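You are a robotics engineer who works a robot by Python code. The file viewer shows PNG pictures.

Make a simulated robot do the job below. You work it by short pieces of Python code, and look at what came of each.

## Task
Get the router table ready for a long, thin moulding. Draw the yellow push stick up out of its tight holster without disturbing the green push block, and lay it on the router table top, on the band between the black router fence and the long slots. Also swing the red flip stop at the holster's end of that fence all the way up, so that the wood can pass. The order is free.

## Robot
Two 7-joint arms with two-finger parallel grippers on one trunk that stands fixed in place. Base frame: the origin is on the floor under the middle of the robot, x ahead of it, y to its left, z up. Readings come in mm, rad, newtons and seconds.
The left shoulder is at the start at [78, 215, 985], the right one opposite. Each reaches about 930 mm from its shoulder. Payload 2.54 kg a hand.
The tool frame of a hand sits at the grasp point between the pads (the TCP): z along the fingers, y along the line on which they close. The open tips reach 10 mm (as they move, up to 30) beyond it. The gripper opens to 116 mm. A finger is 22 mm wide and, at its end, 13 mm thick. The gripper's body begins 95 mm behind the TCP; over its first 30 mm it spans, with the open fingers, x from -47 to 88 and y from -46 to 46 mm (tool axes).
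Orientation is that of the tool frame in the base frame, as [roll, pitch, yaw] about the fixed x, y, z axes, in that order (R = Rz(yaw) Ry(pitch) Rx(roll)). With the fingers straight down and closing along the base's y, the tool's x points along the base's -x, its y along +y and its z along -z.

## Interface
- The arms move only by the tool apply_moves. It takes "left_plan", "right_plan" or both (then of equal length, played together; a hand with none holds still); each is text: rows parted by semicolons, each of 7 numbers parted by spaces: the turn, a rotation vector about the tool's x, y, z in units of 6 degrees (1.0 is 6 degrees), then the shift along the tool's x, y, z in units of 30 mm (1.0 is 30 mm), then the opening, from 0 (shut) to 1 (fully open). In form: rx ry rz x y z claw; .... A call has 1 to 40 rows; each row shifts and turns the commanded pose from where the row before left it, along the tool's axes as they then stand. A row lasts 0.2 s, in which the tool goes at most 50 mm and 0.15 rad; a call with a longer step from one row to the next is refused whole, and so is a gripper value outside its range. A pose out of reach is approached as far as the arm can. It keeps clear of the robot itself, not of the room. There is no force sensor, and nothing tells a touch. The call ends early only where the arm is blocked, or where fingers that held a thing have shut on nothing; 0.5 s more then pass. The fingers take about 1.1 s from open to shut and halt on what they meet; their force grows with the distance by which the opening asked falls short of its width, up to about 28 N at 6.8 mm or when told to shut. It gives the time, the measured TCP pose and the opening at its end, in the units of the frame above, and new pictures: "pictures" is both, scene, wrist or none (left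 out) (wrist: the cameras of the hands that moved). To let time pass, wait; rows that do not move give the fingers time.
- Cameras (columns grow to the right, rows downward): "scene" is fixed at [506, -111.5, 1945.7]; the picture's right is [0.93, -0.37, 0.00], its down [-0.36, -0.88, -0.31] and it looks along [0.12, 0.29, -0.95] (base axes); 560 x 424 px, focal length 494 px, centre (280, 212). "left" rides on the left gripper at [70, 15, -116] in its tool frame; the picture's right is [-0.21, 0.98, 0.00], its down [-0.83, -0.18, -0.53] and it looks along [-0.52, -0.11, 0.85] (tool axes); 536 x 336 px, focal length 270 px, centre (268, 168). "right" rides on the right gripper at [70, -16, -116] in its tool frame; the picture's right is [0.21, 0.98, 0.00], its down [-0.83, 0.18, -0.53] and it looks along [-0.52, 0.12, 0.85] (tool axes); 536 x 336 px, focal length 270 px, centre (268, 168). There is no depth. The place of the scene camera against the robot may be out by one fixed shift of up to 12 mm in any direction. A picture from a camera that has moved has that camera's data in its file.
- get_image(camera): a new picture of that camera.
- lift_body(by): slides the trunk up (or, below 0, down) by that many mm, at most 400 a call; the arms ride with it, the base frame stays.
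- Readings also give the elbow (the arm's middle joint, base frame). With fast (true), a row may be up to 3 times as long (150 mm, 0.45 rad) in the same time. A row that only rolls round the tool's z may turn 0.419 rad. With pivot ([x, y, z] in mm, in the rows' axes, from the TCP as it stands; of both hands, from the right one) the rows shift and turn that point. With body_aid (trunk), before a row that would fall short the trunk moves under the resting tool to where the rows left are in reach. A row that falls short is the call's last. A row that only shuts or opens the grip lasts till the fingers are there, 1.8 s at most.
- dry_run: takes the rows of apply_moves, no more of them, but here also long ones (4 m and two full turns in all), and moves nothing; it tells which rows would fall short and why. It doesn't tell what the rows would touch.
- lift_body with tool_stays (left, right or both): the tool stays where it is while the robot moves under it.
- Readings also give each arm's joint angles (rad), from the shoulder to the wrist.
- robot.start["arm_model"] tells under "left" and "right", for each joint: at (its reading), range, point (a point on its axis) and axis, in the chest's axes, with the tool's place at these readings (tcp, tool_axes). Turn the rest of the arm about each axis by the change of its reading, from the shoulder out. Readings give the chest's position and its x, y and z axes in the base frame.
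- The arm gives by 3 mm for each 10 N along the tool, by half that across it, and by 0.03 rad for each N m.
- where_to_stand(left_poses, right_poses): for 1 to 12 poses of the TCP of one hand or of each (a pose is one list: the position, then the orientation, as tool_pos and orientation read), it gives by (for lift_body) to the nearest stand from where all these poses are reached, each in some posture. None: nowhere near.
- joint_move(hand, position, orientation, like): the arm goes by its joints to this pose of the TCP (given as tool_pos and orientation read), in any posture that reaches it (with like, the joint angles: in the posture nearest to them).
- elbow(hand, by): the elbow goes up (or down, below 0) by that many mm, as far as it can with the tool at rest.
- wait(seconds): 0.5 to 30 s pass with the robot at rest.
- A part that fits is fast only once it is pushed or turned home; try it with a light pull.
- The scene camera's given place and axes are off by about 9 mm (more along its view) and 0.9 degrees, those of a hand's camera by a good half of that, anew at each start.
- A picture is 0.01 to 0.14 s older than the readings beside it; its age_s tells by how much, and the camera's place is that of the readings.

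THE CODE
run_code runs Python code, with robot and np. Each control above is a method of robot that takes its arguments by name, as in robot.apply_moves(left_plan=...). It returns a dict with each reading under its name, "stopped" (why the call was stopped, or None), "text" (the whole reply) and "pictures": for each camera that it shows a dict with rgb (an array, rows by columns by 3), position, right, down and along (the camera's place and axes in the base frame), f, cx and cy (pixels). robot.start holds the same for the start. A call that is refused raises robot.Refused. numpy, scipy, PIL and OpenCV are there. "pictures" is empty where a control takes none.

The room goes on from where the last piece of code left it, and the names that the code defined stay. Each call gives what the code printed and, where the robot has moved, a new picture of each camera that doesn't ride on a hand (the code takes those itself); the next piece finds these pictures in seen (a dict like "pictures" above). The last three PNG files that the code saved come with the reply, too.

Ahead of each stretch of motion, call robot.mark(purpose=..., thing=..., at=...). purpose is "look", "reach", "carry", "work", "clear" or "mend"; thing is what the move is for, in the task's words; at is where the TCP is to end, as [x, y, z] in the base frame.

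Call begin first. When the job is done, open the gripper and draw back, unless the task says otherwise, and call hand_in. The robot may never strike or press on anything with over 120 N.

Request:
begin()

```text
The code runs in /workdir/runs/start0.
t: 0.0
left_tool_pos: [272.6, 303.0, 1164.8]
left_orientation: [-3.139, 0.0, -3.141]
left_opening: 116.2
left_joint angles: [0.342, 2.4, 0.45, 1.775, -0.492, 2.011, -2.62]
left_elbow: [6.8, 444.7, 1243.7]
right_tool_pos: [407.5, -4.8, 1220.0]
right_orientation: [-3.141, 0.002, 3.141]
right_opening: 116.0
right_joint angles: [2.681, 0.162, -1.852, 1.087, -0.541, 2.011, -2.136]
right_elbow: [238.4, -252.0, 1299.1]
trunk travel left (down, up): [-221.0, 68.0]
chest position: [47.8, 0.8, 985.6]
chest axes: [[1.0, 0.0, 0.0], [0.0, 1.0, 0.0], [0.0, 0.0, 1.0]]
at 0 s; pictures: scene
```

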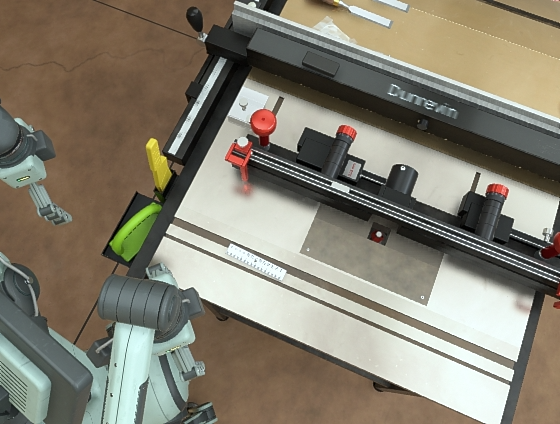

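```python
import numpy as np, json
from PIL import Image
print(robot.start.keys())
print(robot.start['arm_model'])
pics={}
for c in ['scene','left','right']:
    r=robot.get_image(camera=c)
    p=r['pictures'][c]; pics[c]=p
    print(c,{k:v for k,v in p.items() if k!='rgb'})
    im=Image.fromarray(p['rgb']); im=im.resize((im.width*2,im.height*2),Image.LANCZOS); im.save(c+'.png')
```

```text
dict_keys(['stopped', 'text', 't', 'left_tool_pos', 'left_orientation', 'left_opening', 'left_joint angles', 'left_elbow', 'right_tool_pos', 'right_orientation', 'right_opening', 'right_joint angles', 'right_elbow', 'trunk travel left (down, up)', 'chest position', 'chest axes', 'pictures', 'arm_model'])
{'left': {'at': [0.34139, 2.40018, 0.4496, 1.77483, -0.49218, 2.00992, -2.62044], 'range': [[-1.15192, 2.96706], [-0.40143, 2.56563], [-2.56563, 2.56563], [0.03491, 2.51327], [-2.86234, 2.86234], [-2.00713, 2.00713], [-3.00197, 3.00197]], 'point': [[30.0, 150.6, 0.0], [30.0, 215.0, 0.0], [4.1, 285.9, 73.0], [-41.4, 445.0, 254.8], [42.2, 407.9, 317.0], [223.7, 303.7, 415.3], [223.7, 303.7, 360.3]], 'axis': [[0.0, -1.0, 0.0], [0.9423, 0.0, 0.3348], [0.2469, -0.6753, -0.695], [0.6131, 0.6642, -0.4277], [-0.7849, 0.4506, -0.4253], [0.4979, 0.8672, 0.0], [-0.0001, 0.0001, 1.0]], 'slides': [False, False, False, False, False, False, False], 'tcp': [223.7, 303.7, 180.4], 'tool_axes': [[-1.0, -0.0001, -0.0001], [-0.0001, 1.0, -0.0001], [0.0001, -0.0001, -1.0]]}, 'right': {'at': [2.6817, 0.16301, -1.85145, 1.08786, -0.54158, 2.00992, -2.13576], 'range': [[-1.15192, 2.96706], [-0.40143, 2.56563], [-2.56563, 2.56563], [0.03491, 2.51327], [-2.86234, 2.86234], [-2.00713, 2.00713], [-3.00197, 3.00197]], 'point': [[30.0, -150.6, 0.0], [30.0, -215.0, 0.0], [76.0, -232.0, 92.8], [189.6, -252.8, 309.8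], [247.2, -181.4, 371.6], [359.2, -4.6, 470.0], [359.2, -4.6, 415.0]], 'axis': [[0.0, -1.0, 0.0], [0.8961, 0.0, -0.4439], [0.438, -0.1623, 0.8842], [-0.8411, 0.2733, 0.4668], [0.4845, 0.7643, 0.4255], [-0.8447, 0.5352, 0.0004], [-0.0001, 0.0005, -1.0]], 'slides': [False, False, False, False, False, False, False], 'tcp': [359.2, -4.5, 235.0], 'tool_axes': [[-1.0, -0.0001, 0.0001], [-0.0001, 1.0, 0.0005], [-0.0001, 0.0005, -1.0]]}}
scene {'position': array([ 506. , -111.5, 1945.7]), 'right': array([ 0.9271, -0.3748,  0.    ]), 'down': array([-0.3563, -0.8813, -0.3103]), 'along': array([ 0.1163,  0.2877, -0.9506]), 'f': 493.7, 'cx': 280.0, 'cy': 212.0, 'age_s': 0.051}
left {'position': array([ 201.6,  319.4, 1281. ]), 'right': array([ 2.148e-01,  9.766e-01, -7.000e-04]), 'down': array([ 0.8257, -0.1813,  0.5342]), 'along': array([ 0.5215, -0.1153, -0.8454]), 'f': 270.1, 'cx': 268.0, 'cy': 168.0, 'age_s': 0.022}
right {'position': array([ 335.4,  -20.3, 1336.7]), 'right': array([-2.161e-01,  9.764e-01,  7.000e-04]), 'down': array([0.8257, 0.1824, 0.5339]), 'along': array([ 0.5211,  0.116 , -0.8456]), 'f': 270.1, 'cx': 268.0, 'cy': 168.0, 'age_s': 0.042}
at 0 s; pictures: scene.png, left.png, right.png
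```

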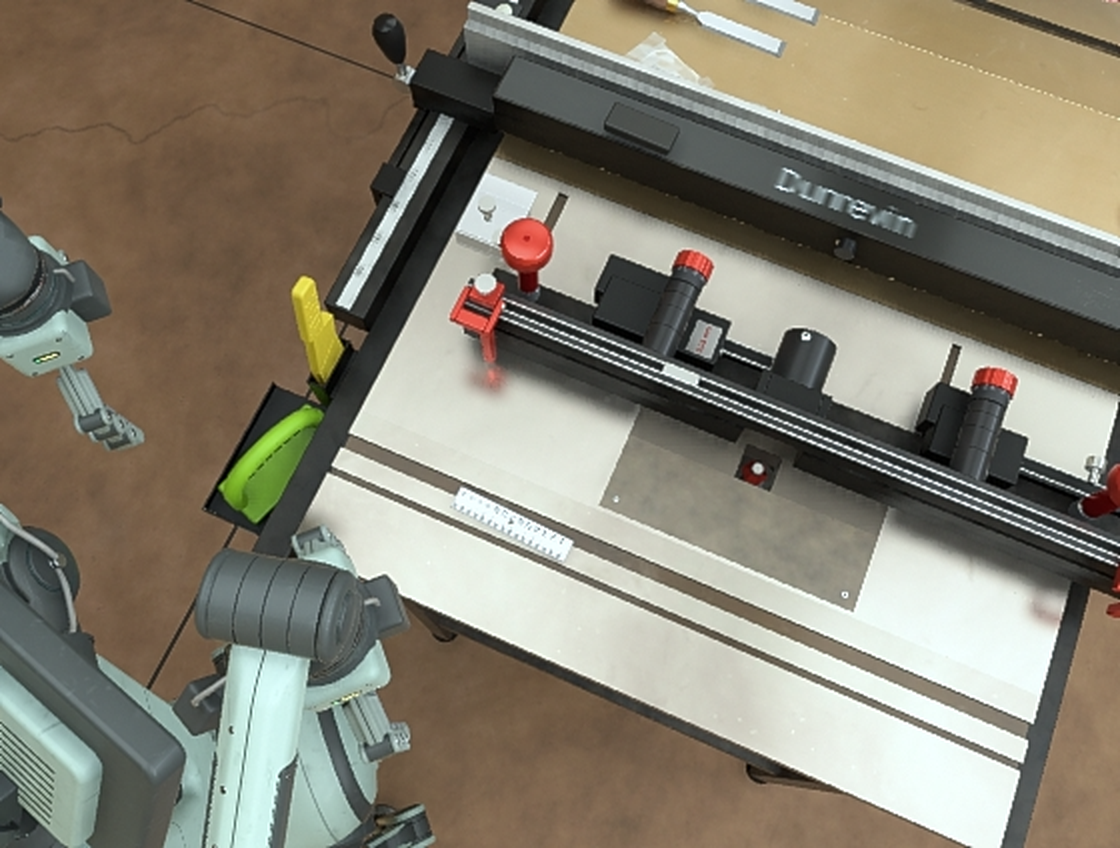

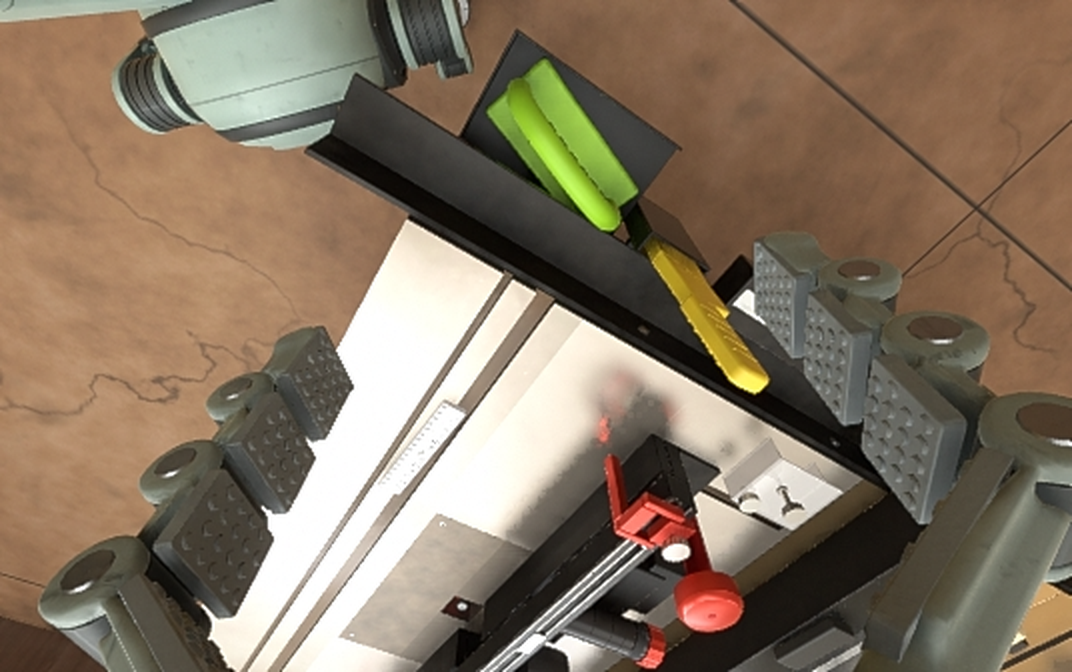

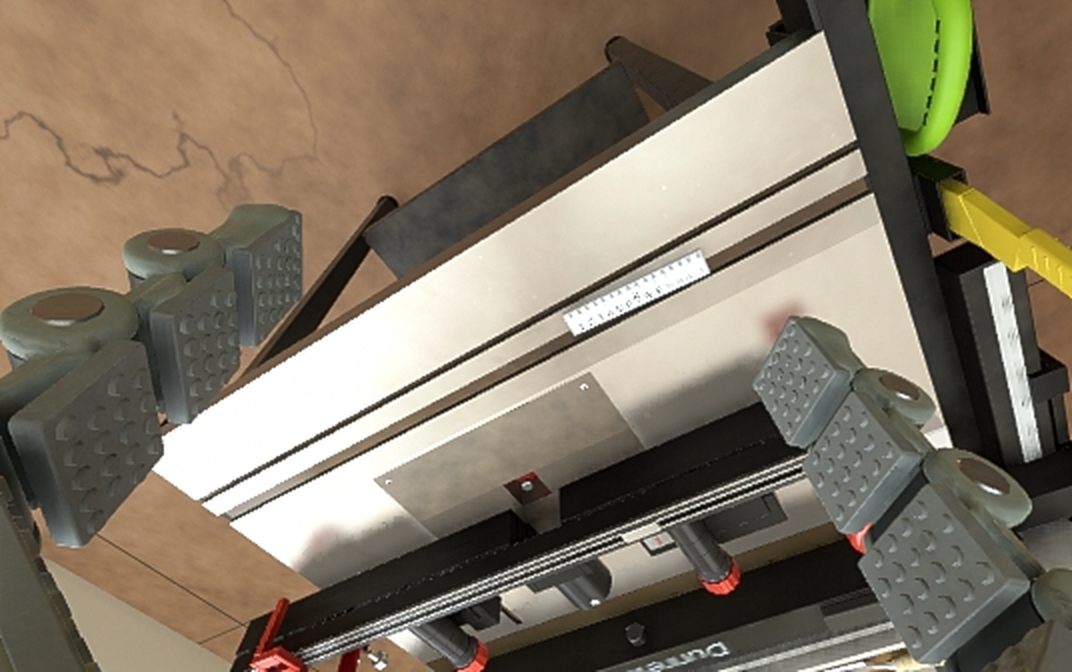

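```python
from PIL import ImageDraw
def crop(p,box,name,s=8,grid=10):
    im=Image.fromarray(p['rgb']).crop(box); im=im.resize((im.width*s,im.height*s),Image.BICUBIC)
    d=ImageDraw.Draw(im)
    for u in range((box[0]//grid+1)*grid,box[2],grid):
        x=(u-box[0]+0.5)*s; d.line([(x,0),(x,8)],fill=(0,255,255)); d.text((x-8,9),str(u),fill=(0,255,255))
    for v in range((box[1]//grid+1)*grid,box[3],grid):
        y=(v-box[1]+0.5)*s; d.line([(0,y),(8,y)],fill=(0,255,255)); d.text((10,y-5),str(v),fill=(0,255,255))
    if name: im.save(name)
    return im
crop(pics['scene'],(130,100,290,230),'a.png',7)
crop(pics['left'],(270,80,400,210),'b.png',7)
crop(pics['left'],(280,190,390,320),'c.png',7)
```

```text
at 0 s; pictures: a.png, b.png, c.png
```

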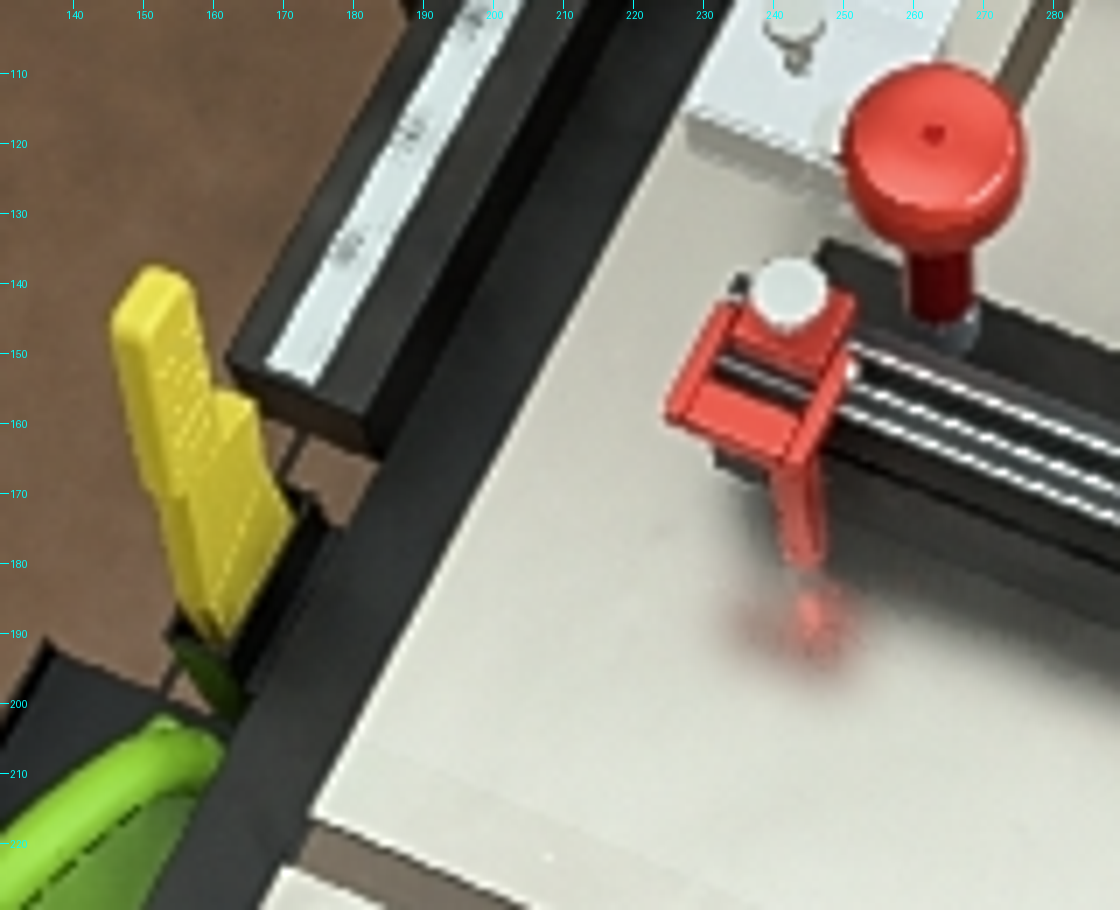

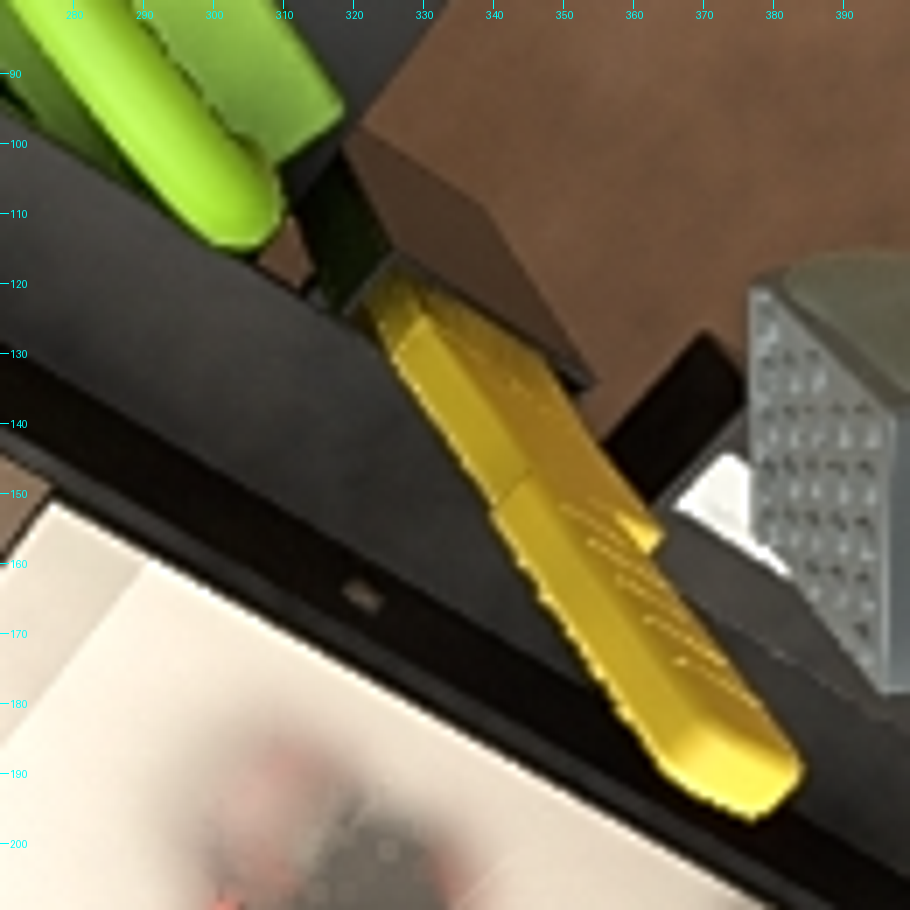

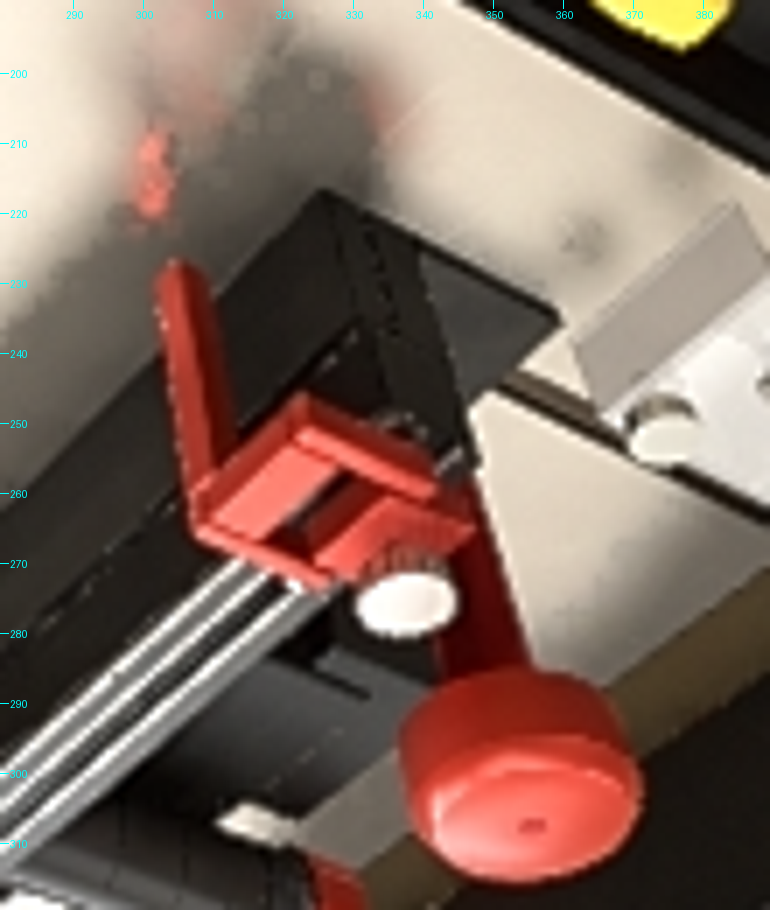

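```python
crop(pics['right'],(100,270,220,336),'a.png',9)
crop(pics['right'],(400,0,536,170),'b.png',6)
crop(pics['scene'],(490,210,560,330),'c.png',8)
```

```text
at 0 s; pictures: a.png, b.png, c.png
```

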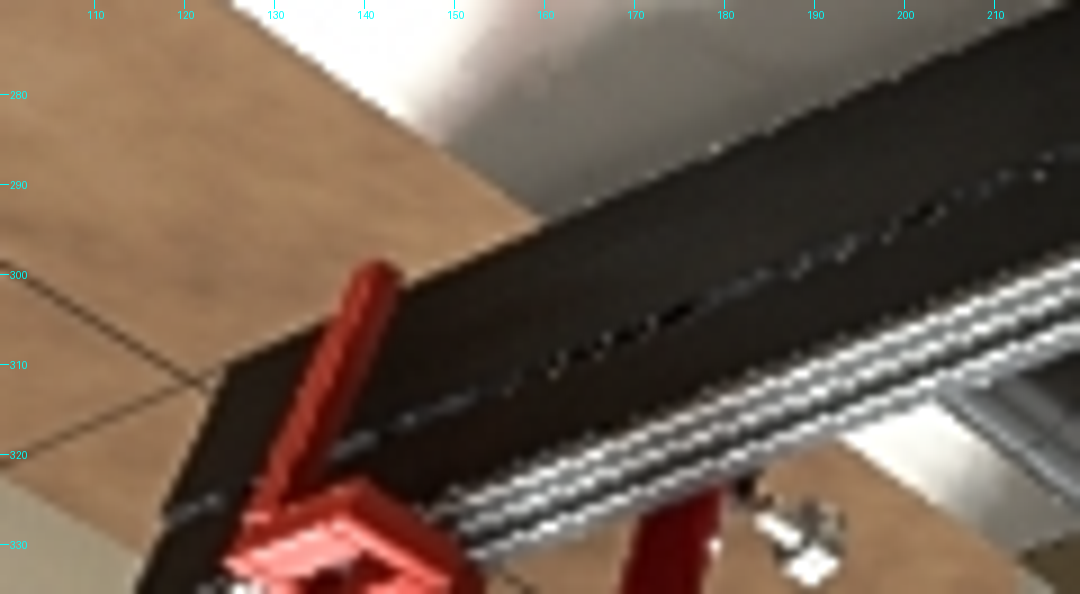

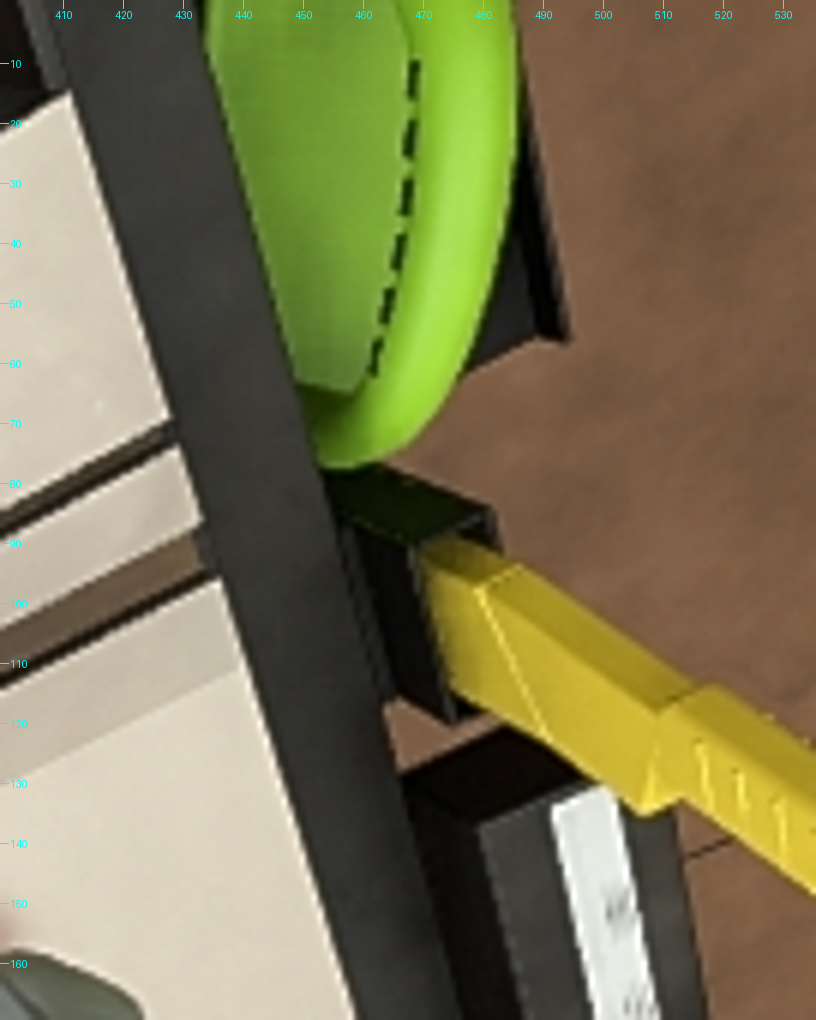

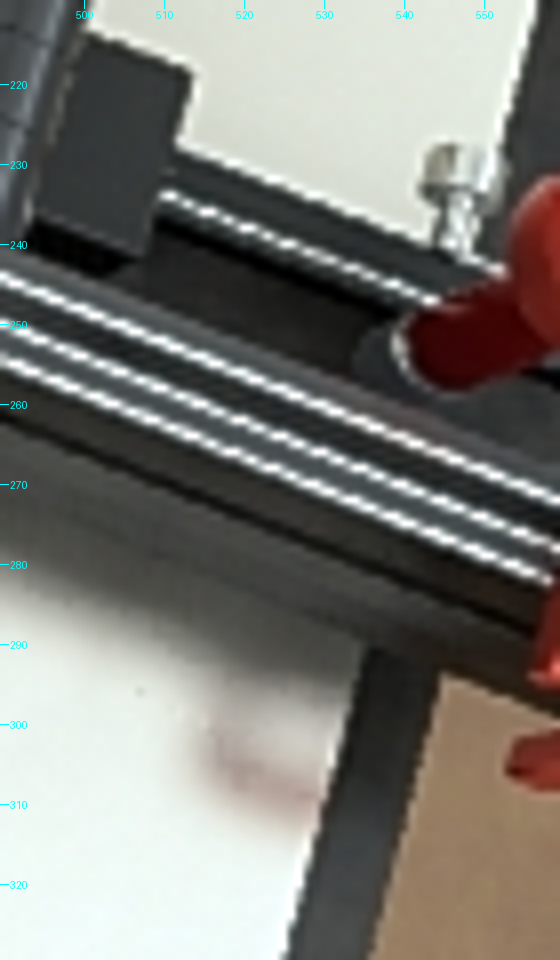

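```python
crop(pics['scene'],(150,190,450,330),'a.png',5)
crop(pics['left'],(150,90,310,336),'b.png',5)
crop(pics['right'],(170,0,460,280),'c.png',4)
```

```text
at 0 s; pictures: a.png, b.png, c.png
```

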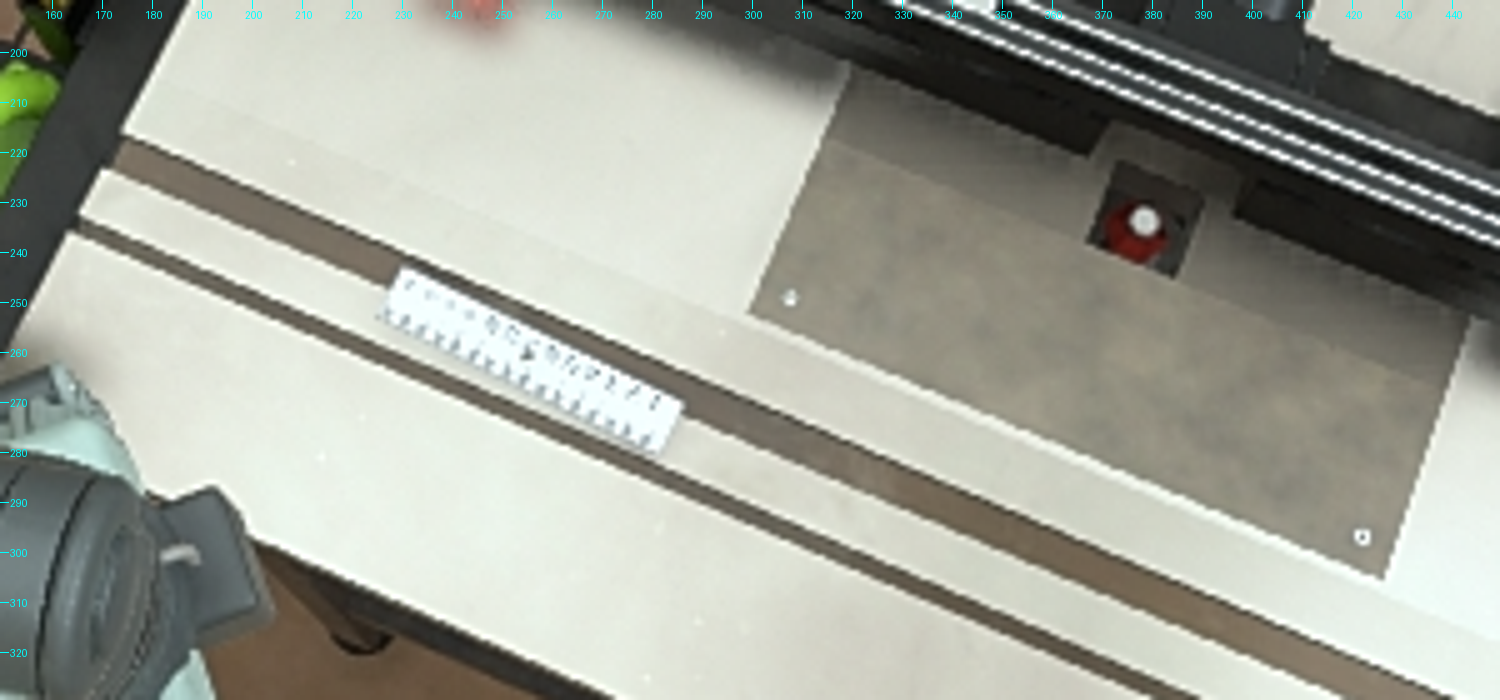

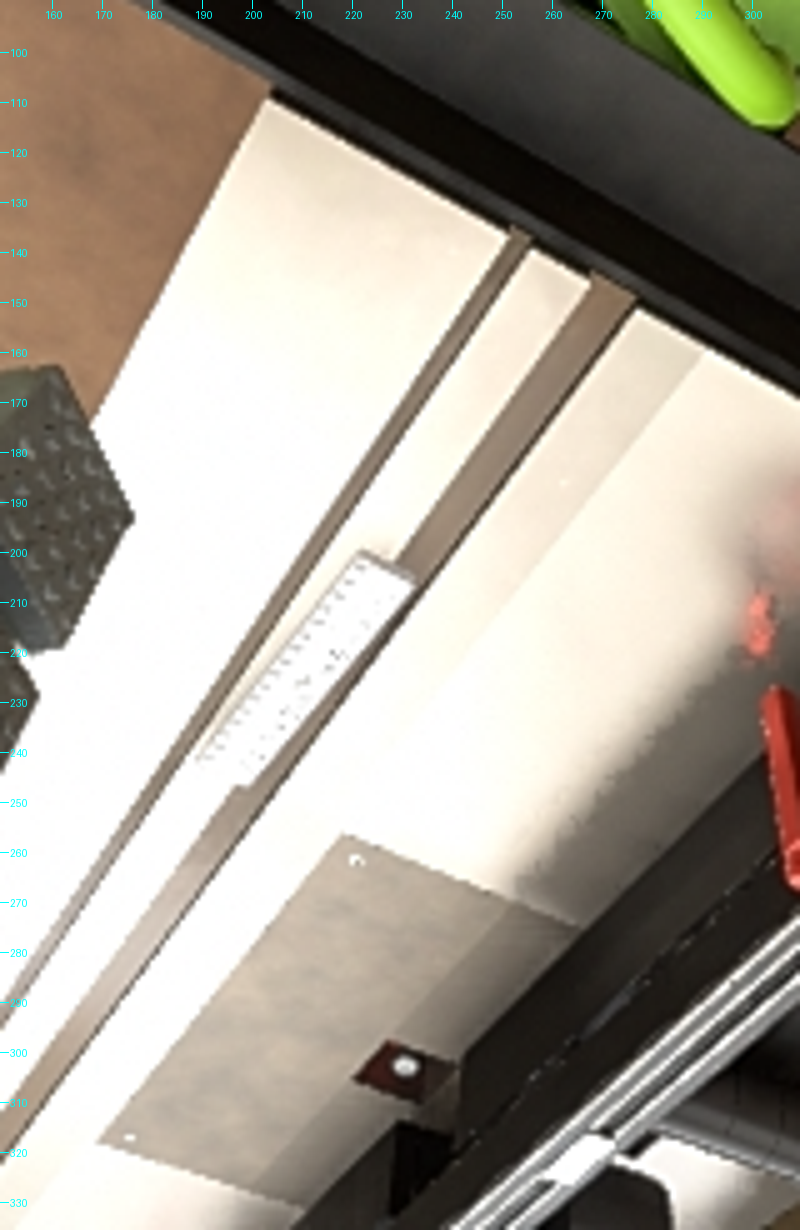

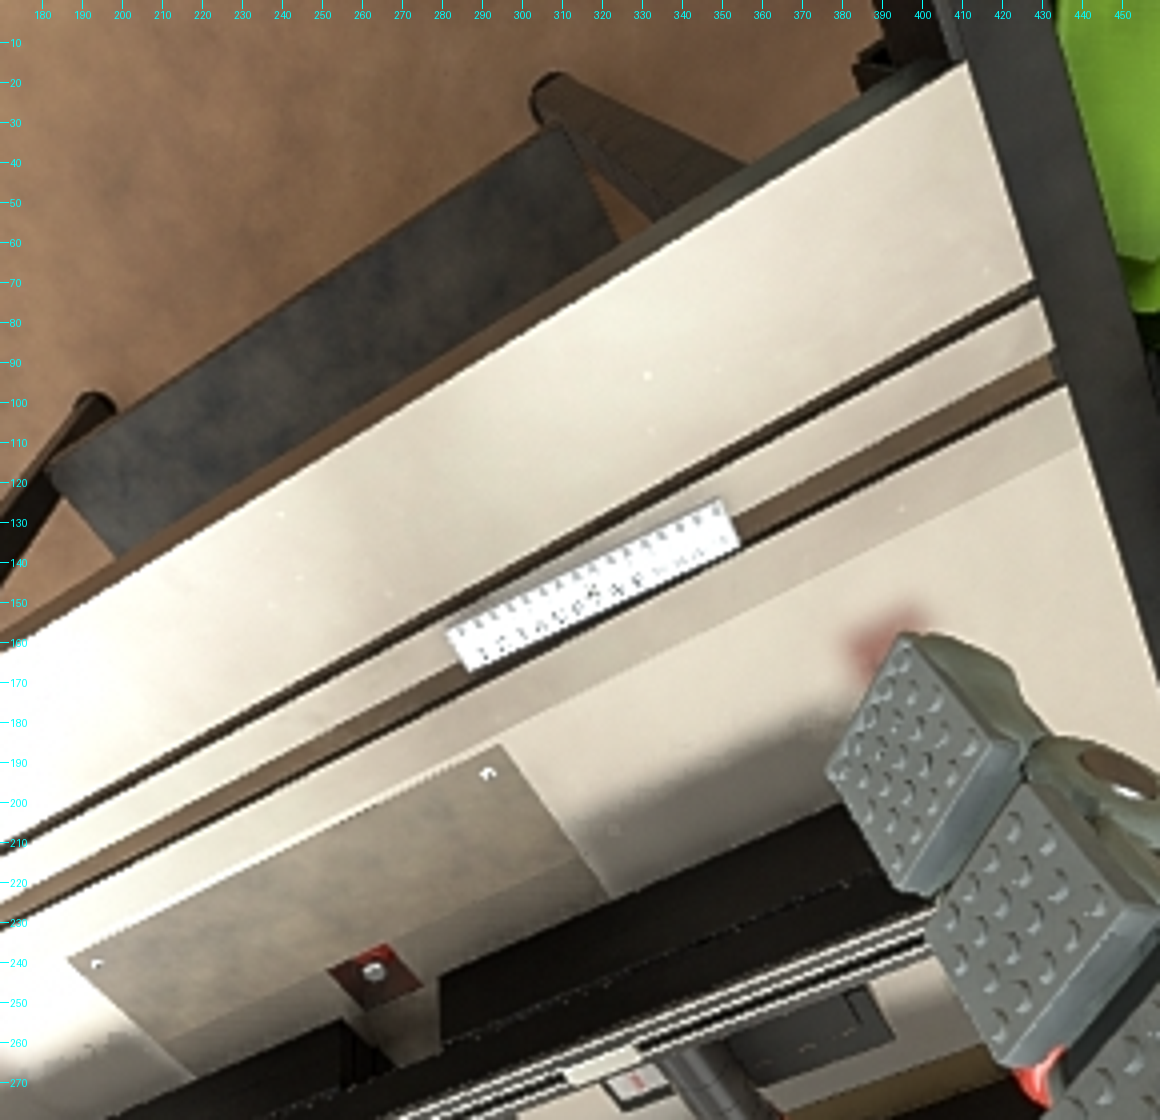

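```python
from scipy.spatial.transform import Rotation as Rot
from scipy.optimize import least_squares
np.set_printoptions(precision=2,suppress=True,linewidth=160)
views={'S0':('scene',pics['scene']),'L0':('left',pics['left']),'R0':('right',pics['right'])}
corr={'scene':np.zeros(6),'left':np.zeros(6),'right':np.zeros(6)}
def cam(v,cr=None):
    c,p=views[v]; k=(cr or corr)[c]
    R=np.array([p['right'],p['down'],p['along']]).T
    U,_,Vt=np.linalg.svd(R); R=U@Vt
    return np.array(p['position'])+R@k[:3], R@Rot.from_rotvec(k[3:]).as_matrix(), p['f'],p['cx']-0.5,p['cy']-0.5
def proj(v,X,cr=None):
    o,R,f,cx,cy=cam(v,cr); q=(np.asarray(X,float)-o)@R
    return np.stack([cx+f*q[...,0]/q[...,2],cy+f*q[...,1]/q[...,2]],-1)
def ray(v,uv,cr=None):
    o,R,f,cx,cy=cam(v,cr); d=R@np.array([(uv[0]-cx)/f,(uv[1]-cy)/f,1]); return o,d/np.linalg.norm(d)
def tri(ob,cr=None):
    A=np.zeros((3,3));b=np.zeros(3)
    for v,uv in ob.items():
        o,d=ray(v,uv,cr); M=np.eye(3)-np.outer(d,d); A+=M;b+=M@o
    X=np.linalg.solve(A,b)
    X=least_squares(lambda X:np.concatenate([proj(v,X,cr)-uv for v,uv in ob.items()]),X).x
    return X
def onz(v,uv,z):
    o,d=ray(v,uv); return o+d*(z-o[2])/d[2]
obs={
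'P1':dict(S0=(307.5,248.9),L0=(220.9,261.5),R0=(291.5,192.8)),
'P2':dict(S0=(421.9,296.9),L0=(175.3,316.9),R0=(193.8,240.5)),
'P3':dict(S0=(378.3,233.5),L0=(230.5,302.7),R0=(263,242.3)),
'P4':dict(S0=(173.9,216.1),L0=(277.1,150.9),R0=(436.3,96.3)),
'P5':dict(S0=(164.1,235.9),L0=(251.1,136.7),R0=(427.5,69)),
'P6':dict(S0=(299.3,251.9),L0=(218.3,256.1),R0=(294.5,185.5)),
'P7':dict(S0=(426.3,305.3),L0=(169.1,317.7),R0=(186,239)),
'P8':dict(S0=(207.9,221.9),L0=(262.1,185.9),R0=(395,126.5)),
'P9':dict(S0=(170.1,223.3),L0=(267.5,145.7),R0=(433,86.5)),
'P10':dict(L0=(202.9,109.1),R0=(411,14.8)),
'knobR':dict(S0=(262.9,118.5),L0=(355.5,307.2)),
'knobW':dict(S0=(242.3,141.3),L0=(337.6,275.7)),
'tapeA':dict(S0=(167.5,151.3),L0=(373.8,144.2),R0=(501.6,130.2)),
'tapeB':dict(S0=(174.3,154.5),L0=(366.0,151.8),R0=(491.5,134.0)),
}
flat=['P1','P2','P4','P5','P6','P7','P8','P9','P10']
def bundle(verbose=True):
    global corr
    names=list(obs); X0=np.array([tri(obs[n]) for n in names])
    cs=['scene','left','right']; sig={'scene':np.array([5,5,8,.009,.009,.009]),'left':np.array([3,3,4,.005,.005,.005]),'right':np.array([3,3,4,.005,.005,.005])}
    def res(x):
        cr={c:x[6*i:6*i+6] for i,c in enumerate(cs)}; X=x[19:].reshape(-1,3); r=[cr[c]/sig[c] for c in cs]
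        for n,Xn in zip(names,X):
            for v,uv in obs[n].items(): r.append((proj(v,Xn,cr)-uv)/0.5)
            if n in flat: r.append([(Xn[2]-x[18])/0.7])
        return np.concatenate(r)
    x0=np.concatenate([corr[c] for c in cs]+[[X0[0,2]],X0.ravel()])
    s=least_squares(res,x0,x_scale='jac',loss='soft_l1',f_scale=2); x=s.x
    corr={c:x[6*i:6*i+6] for i,c in enumerate(cs)}
    P=dict(zip(names,x[19:].reshape(-1,3)))
    if verbose:
        print('cost',s.cost,'table z',x[18])
        for c in cs: print(c,corr[c][:3],np.degrees(corr[c][3:]))
        for n in names: print(n,P[n],{v:np.round(proj(v,P[n])-uv,1).tolist() for v,uv in obs[n].items()})
    return P,x[18]
P,ZT=bundle()
```

```text
cost 10.085375984904026 table z 881.0111754607054
scene [ 1.95  0.34 -0.26] [ 0.    0.18 -0.29]
left [-1.34  0.02 -8.78] [ 0.35 -0.08  0.3 ]
right [ 0.96 -0.11  8.45] [-0.05 -0.16 -0.19]
P1 [666.67 104.67 880.93] {'S0': [0.1, -0.1], 'L0': [-0.2, 0.1], 'R0': [0.2, -0.0]}
P2 [854.23 -84.3  881.22] {'S0': [0.2, -0.0], 'L0': [0.1, -0.1], 'R0': [-0.0, -0.2]}
P3 [828.15  78.5  878.52] {'S0': [0.1, 0.2], 'L0': [-0.1, -0.1], 'R0': [0.3, 0.2]}
P4 [415.77 287.12 881.09] {'S0': [0.1, -0.3], 'L0': [0.1, 0.1], 'R0': [-0.2, -0.4]}
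P5 [379.88 250.37 880.94] {'S0': [-0.4, 0.2], 'L0': [0.0, 0.0], 'R0': [-0.0, 0.3]}
P6 [647.21 105.23 881.08] {'S0': [0.1, -0.1], 'L0': [-0.1, -0.2], 'R0': [-0.0, 0.0]}
P7 [ 854.65 -103.18  880.95] {'S0': [-0.1, -0.2], 'L0': [-0.1, -0.1], 'R0': [-0.2, 0.1]}
P8 [481.88 245.25 881.03] {'S0': [-0.1, 0.0], 'L0': [0.1, 0.1], 'R0': [-0.1, -0.0]}
P9 [402.4  273.36 881.05] {'S0': [0.1, 0.0], 'L0': [0.1, 0.1], 'R0': [-0.0, -0.2]}
P10 [316.76 188.04 880.81] {'L0': [-0.4, -0.2], 'R0': [0.3, 0.4]}
knobR [ 667.03  368.32 1022.56] {'S0': [0.0, 0.3], 'L0': [0.2, 0.1]}
knobW [611.45 347.93 996.78] {'S0': [0.0, 0.1], 'L0': [0.0, 0.0]}
tapeA [450.56 454.93 861.96] {'S0': [0.2, -0.1], 'L0': [0.0, 0.1], 'R0': [0.1, -0.3]}
tapeB [462.11 440.69 863.  ] {'S0': [-0.2, -0.0], 'L0': [0.0, -0.0], 'R0': [-0.1, 0.1]}
at 0 s; pictures: none, as the robot has not moved
```

```python
def setframe():
    global U,V,O,TR
    U=(P['P7']-P['P6'])+(P['P2']-P['P1']); U[2]=0; U/=np.linalg.norm(U); V=np.cross([0,0,1],U)
    O=P['P4'].copy(); O[2]=0; TR=np.array([U,V,[0,0,1]]).T
setframe()
T=lambda X:(np.asarray(X,float)-O)@TR
B=lambda t:O+np.asarray(t,float)@TR.T
print(U,V,np.degrees(np.arctan2(U[1],U[0])))
for n in P: print(n,T(P[n]))
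def show(n,**ob):
    X=tri({k:np.array(v) for k,v in ob.items()}); print(n,T(X),X,{v:np.round(proj(v,X)-uv,1).tolist() for v,uv in ob.items()}); return X
show('stick top',S0=(150.8,142.5),L0=(374,189.5))
show('shoulder inner',S0=(165.5,157),R0=(507,134.3))
show('shoulder outer',S0=(161,155),L0=(364,156))
show('neck front inner',S0=(155.5,170.5),L0=(339.8,152),R0=(509,118))
show('neck front outer',S0=(151,169.5),L0=(345.5,147.5),R0=(518,113.5))
show('mid front inner',S0=(160.7,188),L0=(325.5,130.5),R0=(479,97.5))
show('mid front outer',S0=(156,186),L0=(330.3,125),R0=(486,93.5))
show('holster front outer',S0=(153.3,190),L0=(325.3,115.5),R0=(481.5,84))
show('holster front inner',S0=(161.3,194),L0=(318,124),R0=(467.5,90.5))
show('holster back outer',L0=(354,134),S0=(166,167))
show('holster back inner',S0=(175,172),R0=(474.5,120))
show('stop front corner A',S0=(225,158.5),L0=(321,251))
show('stop front corner B',S0=(243,165.5),L0=(307,265))
show('stop leg bottom',S0=(244,180),L0=(304,227.5))
show('stop back A',S0=(233,143),L0=(341.5,260))
show('block back A',S0=(236,140.5),L0=(346.5,265))
show('fence base',S0=(231.5,165.5),L0=(325.5,216.5))
for uv in [(325.5,216.5),(359,235)]: print(T(onz('L0',uv,ZT)))
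for uv in [(279,243),(379,200),(255,254)]: print(T(onz('R0',uv,ZT)))
for uv in [(229.5,242.5),(286,269.5),(281,281),(224.5,253),(367,238),(384,245),(390,228),(515,362),(535,290)]: print(T(onz('S0',uv,ZT)))
```

```text
[ 0.7  -0.71  0.  ] [ 0.71  0.7  -0.  ] -45.17160674885372
P1 [306.27  49.32 880.93]
P2 [572.53  49.12 881.22]
P3 [438.68 145.39 878.52]
P4 [  0.     0.   881.09]
P5 [  0.76 -51.36 880.94]
P6 [292.16  35.91 881.08]
P7 [586.21  36.11 880.95]
P8 [ 76.3   17.37 881.03]
P9 [  0.33 -19.18 881.05]
P10 [   0.47 -140.07  880.81]
knobR [ 119.54  235.44 1022.56]
knobW [ 94.82 181.65 996.78]
tapeA [-94.49 142.98 861.96]
tapeB [-76.25 141.13 863.  ]
stick top [ -75.28   96.31 1007.61] [ 431.    408.41 1007.61] {'S0': [0.1, 1.1], 'L0': [0.6, 0.2]}
shoulder inner [-72.06 110.83 913.87] [443.57 416.36 913.87] {'S0': [-0.3, -0.1], 'R0': [-0.2, 0.1]}
shoulder outer [-81.62 109.84 916.19] [436.13 422.44 916.19] {'S0': [0.0, 0.3], 'L0': [0.2, 0.1]}
neck front inner [-70.07  66.85 928.94] [413.78 383.94 928.94] {'S0': [-0.2, 0.6], 'L0': [0.6, 0.6], 'R0': [-0.2, -0.5]}
neck front outer [-81.38  65.95 930.93] [405.17 391.33 930.93] {'S0': [-0.6, -0.3], 'L0': [-0.2, -0.2], 'R0': [-0.2, 0.4]}
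mid front inner [-69.02  53.85 861.8 ] [405.3  374.03 861.8 ] {'S0': [-0.8, -1.0], 'L0': [-0.3, 0.1], 'R0': [-0.6, -0.1]}
mid front outer [-81.32  54.17 860.8 ] [396.86 382.98 860.8 ] {'S0': [-0.6, -0.9], 'L0': [-0.5, -0.2], 'R0': [-0.4, 0.2]}
holster front outer [-86.97  44.2  843.38] [385.81 379.96 843.38] {'S0': [-0.3, 0.5], 'L0': [0.2, -0.1], 'R0': [-0.0, 0.4]}
holster front inner [-66.16  45.26 838.7 ] [401.22 365.94 838.7 ] {'S0': [0.1, 0.0], 'L0': [0.1, 0.1], 'R0': [0.0, -0.2]}
holster back outer [-86.85 110.4  842.68] [432.84 426.54 842.68] {'L0': [0.0, 0.0], 'S0': [-0.0, 0.1]}
holster back inner [-60.91 105.84 847.98] [447.89 404.93 847.98] {'S0': [-0.7, -0.2], 'R0': [-0.4, 0.2]}
stop front corner A [ 74.71 134.86 980.77] [564.08 329.21 980.77] {'S0': [0.0, 1.1], 'L0': [0.8, 0.3]}
stop front corner B [116.05 136.41 980.38] [594.33 300.98 980.38] {'S0': [-0.0, 0.7], 'L0': [0.5, 0.2]}
stop leg bottom [111.39 138.16 892.31] [592.29 305.52 892.31] {'S0': [-0.0, 0.1], 'L0': [0.0, 0.0]}
stop back A [ 73.77 176.91 980.77] [593.25 359.52 980.77] {'S0': [-0.0, -0.0], 'L0': [-0.0, -0.0]}
block back A [ 76.34 186.62 984.46] [601.94 364.54 984.46] {'S0': [-0.2, -1.6], 'L0': [-1.2, -0.4]}
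fence base [ 68.68 160.69 886.68] [578.16 351.69 886.68] {'S0': [-0.0, 0.4], 'L0': [0.3, 0.1]}
[ 72.24 164.17 881.01]
[ 74.92 256.52 881.01]
[406.25 164.44 881.01]
[158.84 164.57 881.01]
[476.42 166.47 881.01]
[141.53  -6.38 881.01]
[280.64 -12.34 881.01]
[280.62 -39.89 881.01]
[141.58 -32.4  881.01]
[418.51 125.04 881.01]
[458.76 124.98 881.01]
[457.91 167.46 881.01]
[791.31  -2.18 881.01]
[792.26 160.48 881.01]
at 0 s; pictures: none, as the robot has not moved
```

```python
def onplane(v,uv,axis,val):
    o,d=ray(v,uv); ot=T(o); dt=d@TR; return ot+dt*(val-ot[axis])/dt[axis]
for uv in [(318.5,99.5),(320.5,97.5),(338,108.5),(325.3,115.5),(354,134)]: print('holster',uv,onplane('L0',uv,0,-87))
for uv in [(326,119),(330.3,125),(345.5,147.5),(371.5,183),(384,188.5),(363,158),(364,156),(347,130),(338,124)]: print('outer face',uv,onplane('L0',uv,0,-82))
for uv in [(161.5,191),(160.7,188),(155.5,170.5),(150,148),(156.5,140),(160,156),(165.5,157),(167,165),(171,174),(169,171)]: print('inner face S',uv,onplane('S0',uv,0,-70))
for uv in [(470,92),(479,97.5),(509,118),(536,148),(513,133),(507,135),(491,123.5),(475,113)]: print('inner face R',uv,onplane('R0',uv,0,-70))
st=robot.start
def pose(r,h): return np.array(r[h+'_tool_pos'],float),Rot.from_euler('xyz',r[h+'_orientation']).as_matrix()
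pR,RR=pose(st,'right')
def intool(v,uv,pose_,axis,val):
    o,d=ray(v,uv); p,R=pose_; o=(o-p)@R; d=d@R; return o+d*(val-o[axis])/d[axis]
for uv in [(395.5,158),(376,191.5),(394,221),(419,187),(401,233),(419,265),(451,228),(425,196)]: print(uv,intool('R0',uv,(pR,RR),1,58))
crop(pics['right'],(0,90,170,290),'a.png',5)
crop(pics['right'],(366,140,536,336),'b.png',5)
crop(pics['scene'],(0,90,90,240),'c.png',6)
```

```text
holster (318.5, 99.5) [-87.    48.   749.67]
holster (320.5, 97.5) [-87.    60.51 715.11]
holster (338, 108.5) [-87.   111.97 706.57]
holster (325.3, 115.5) [-87.    43.42 844.99]
holster (354, 134) [-87.   109.85 843.52]
outer face (326, 119) [-82.    49.73 842.  ]
outer face (330.3, 125) [-82.    54.02 863.15]
outer face (345.5, 147.5) [-82.    65.04 933.47]
outer face (371.5, 183) [ -82.     82.93 1010.88]
outer face (384, 188.5) [ -82.    108.15 1004.14]
outer face (363, 158) [-82.   100.8  931.29]
outer face (364, 156) [-82.   108.31 917.98]
outer face (347, 130) [-82.   104.38 823.11]
outer face (338, 124) [-82.    82.82 822.06]
inner face S (161.5, 191) [-70.    52.43 837.68]
inner face S (160.7, 188) [-70.    55.02 851.6 ]
inner face S (155.5, 170.5) [-70.    67.89 929.88]
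inner face S (150, 148) [ -70.     84.91 1012.61]
inner face S (156.5, 140) [ -70.    109.47 1004.11]
inner face S (160, 156) [-70.    97.69 947.14]
inner face S (165.5, 157) [-70.   109.93 917.06]
inner face S (167, 165) [-70.   103.09 886.08]
inner face S (171, 174) [-70.   101.03 835.91]
inner face S (169, 171) [-70.   100.   856.88]
inner face R (470, 92) [-70.    51.79 837.27]
inner face R (479, 97.5) [-70.    54.7  861.45]
inner face R (509, 118) [-70.    67.57 929.28]
inner face R (536, 148) [-70.   100.53 976.42]
inner face R (513, 133) [-70.    95.99 932.84]
inner face R (507, 135) [-70.   108.68 917.67]
inner face R (491, 123.5) [-70.   102.99 880.57]
inner face R (475, 113) [-70.    99.23 837.62]
(395.5, 158) [18.94 58.   -0.73]
(376, 191.5) [-1.7  58.    0.06]
(394, 221) [ -0.87  58.   -22.17]
(419, 187) [ 19.12  58.   -23.7 ]
(401, 233) [ -0.75  58.   -29.38]
(419, 265) [ -0.76  58.   -45.17]
(451, 228) [ 18.95  58.   -45.85]
(425, 196) [ 18.74  58.   -28.91]
at 0 s; pictures: a.png, b.png, c.png
```

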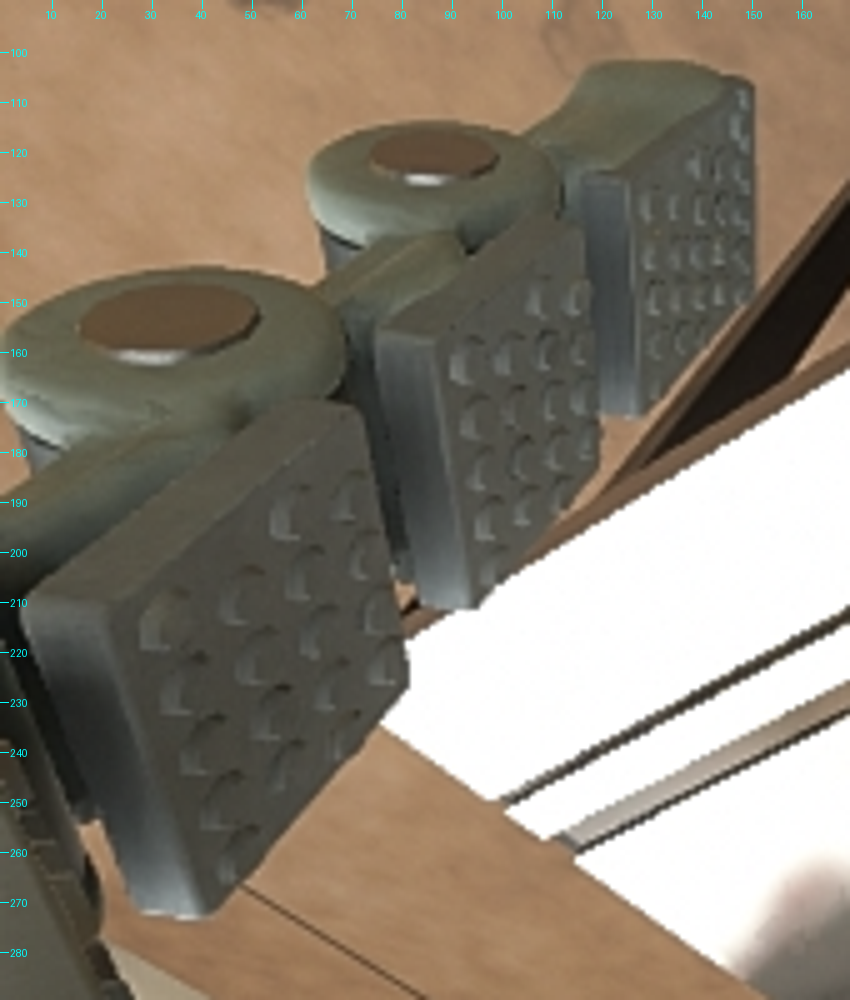

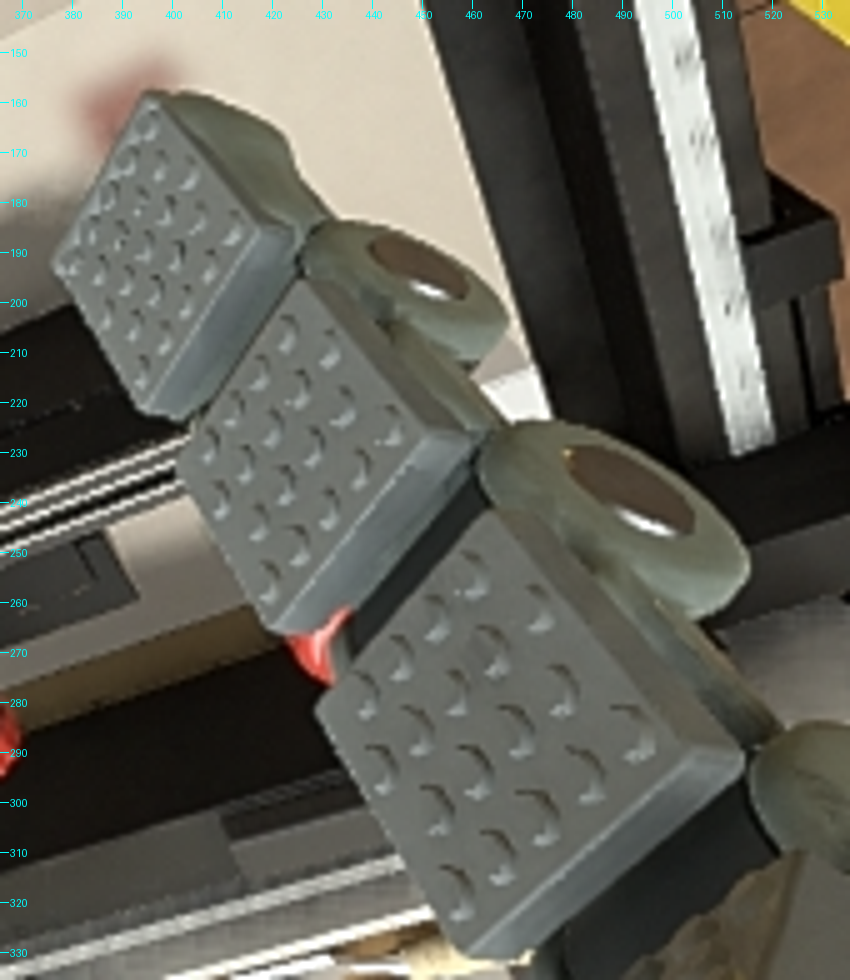

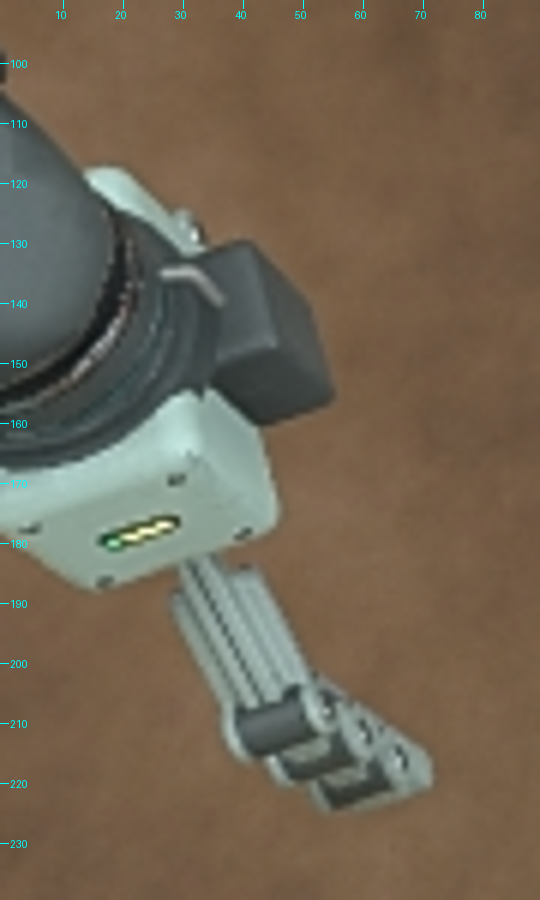

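```python
pL,RL=pose(st,'left')
zero={c:np.zeros(6) for c in corr}
def sym(v,uvm,uvp,pose_,cr=None):
    p,R=pose_
    f=lambda x:np.concatenate([proj(v,p+R@(x*[1,-1,1]),cr)-uvm,proj(v,p+R@x,cr)-uvp])
    s=least_squares(f,np.array([0,58.,0])); return s.x,s.fun
for cr in (zero,None):
    for a,b in [((150.5,107),(395.5,158)),((150.5,149),(376,191.5)),((128,172),(394,221)),((125.5,125),(418,186)),((119,182),(401,233)),((95,211),(419,265)),((86,158),(451,228)),((81,226),(429,282)),((41,272),(457,329)),((21,212),(504,293))]:
        print(sym('R0',a,b,(pR,RR),cr))
    print()
crop(pics['left'],(0,150,190,336),'a.png',5)
crop(pics['left'],(366,100,536,290),'b.png',5)
```

```text
(array([ 25.89,  52.72, -13.6 ]), array([-0.12,  0.57,  0.13, -0.64]))
(array([  5.32,  53.63, -11.46]), array([-0.06,  0.31,  0.06, -0.35]))
(array([  4.75,  55.34, -30.41]), array([-0.22,  1.28,  0.25, -1.44]))
(array([ 25.28,  54.45, -32.15]), array([-0.4 ,  2.08,  0.46, -2.37]))
(array([  4.53,  55.75, -36.98]), array([-0.26,  1.55,  0.3 , -1.76]))
(array([  3.82,  56.38, -52.02]), array([-0.26,  1.7 ,  0.3 , -1.96]))
(array([ 23.98,  56.16, -52.81]), array([-0.45,  2.59,  0.54, -3.04]))
(array([  3.34,  57.1 , -58.43]), array([-0.3 ,  2.04,  0.35, -2.38]))
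(array([  2.6 ,  58.17, -73.77]), array([-0.23,  1.84,  0.28, -2.21]))
(array([ 24.03,  56.69, -75.25]), array([-0.58,  3.9 ,  0.72, -4.83]))

(array([ 26.2 ,  47.48, -16.64]), array([-0.05,  0.25,  0.06, -0.28]))
(array([  7.76,  48.22, -14.9 ]), array([ 0.  , -0.02, -0.01,  0.03]))
(array([  7.51,  49.57, -32.25]), array([-0.15,  0.85,  0.17, -0.96]))
(array([ 25.83,  48.86, -33.64]), array([-0.33,  1.67,  0.37, -1.9 ]))
(array([  7.4 ,  49.87, -38.23]), array([-0.19,  1.09,  0.21, -1.23]))
(array([  6.97,  50.28, -51.87]), array([-0.18,  1.13,  0.21, -1.3 ]))
(array([ 24.85,  50.2 , -52.41]), array([-0.36,  2.02,  0.43, -2.37]))
(array([  6.62,  50.87, -57.65]), array([-0.21,  1.41,  0.25, -1.64]))
(array([  6.13,  51.68, -71.43]), array([-0.13,  1.01,  0.16, -1.21]))
(array([ 25.07,  50.49, -72.61]), array([-0.47,  3.06,  0.58, -3.77]))
at 0 s; pictures: a.png, b.png
```

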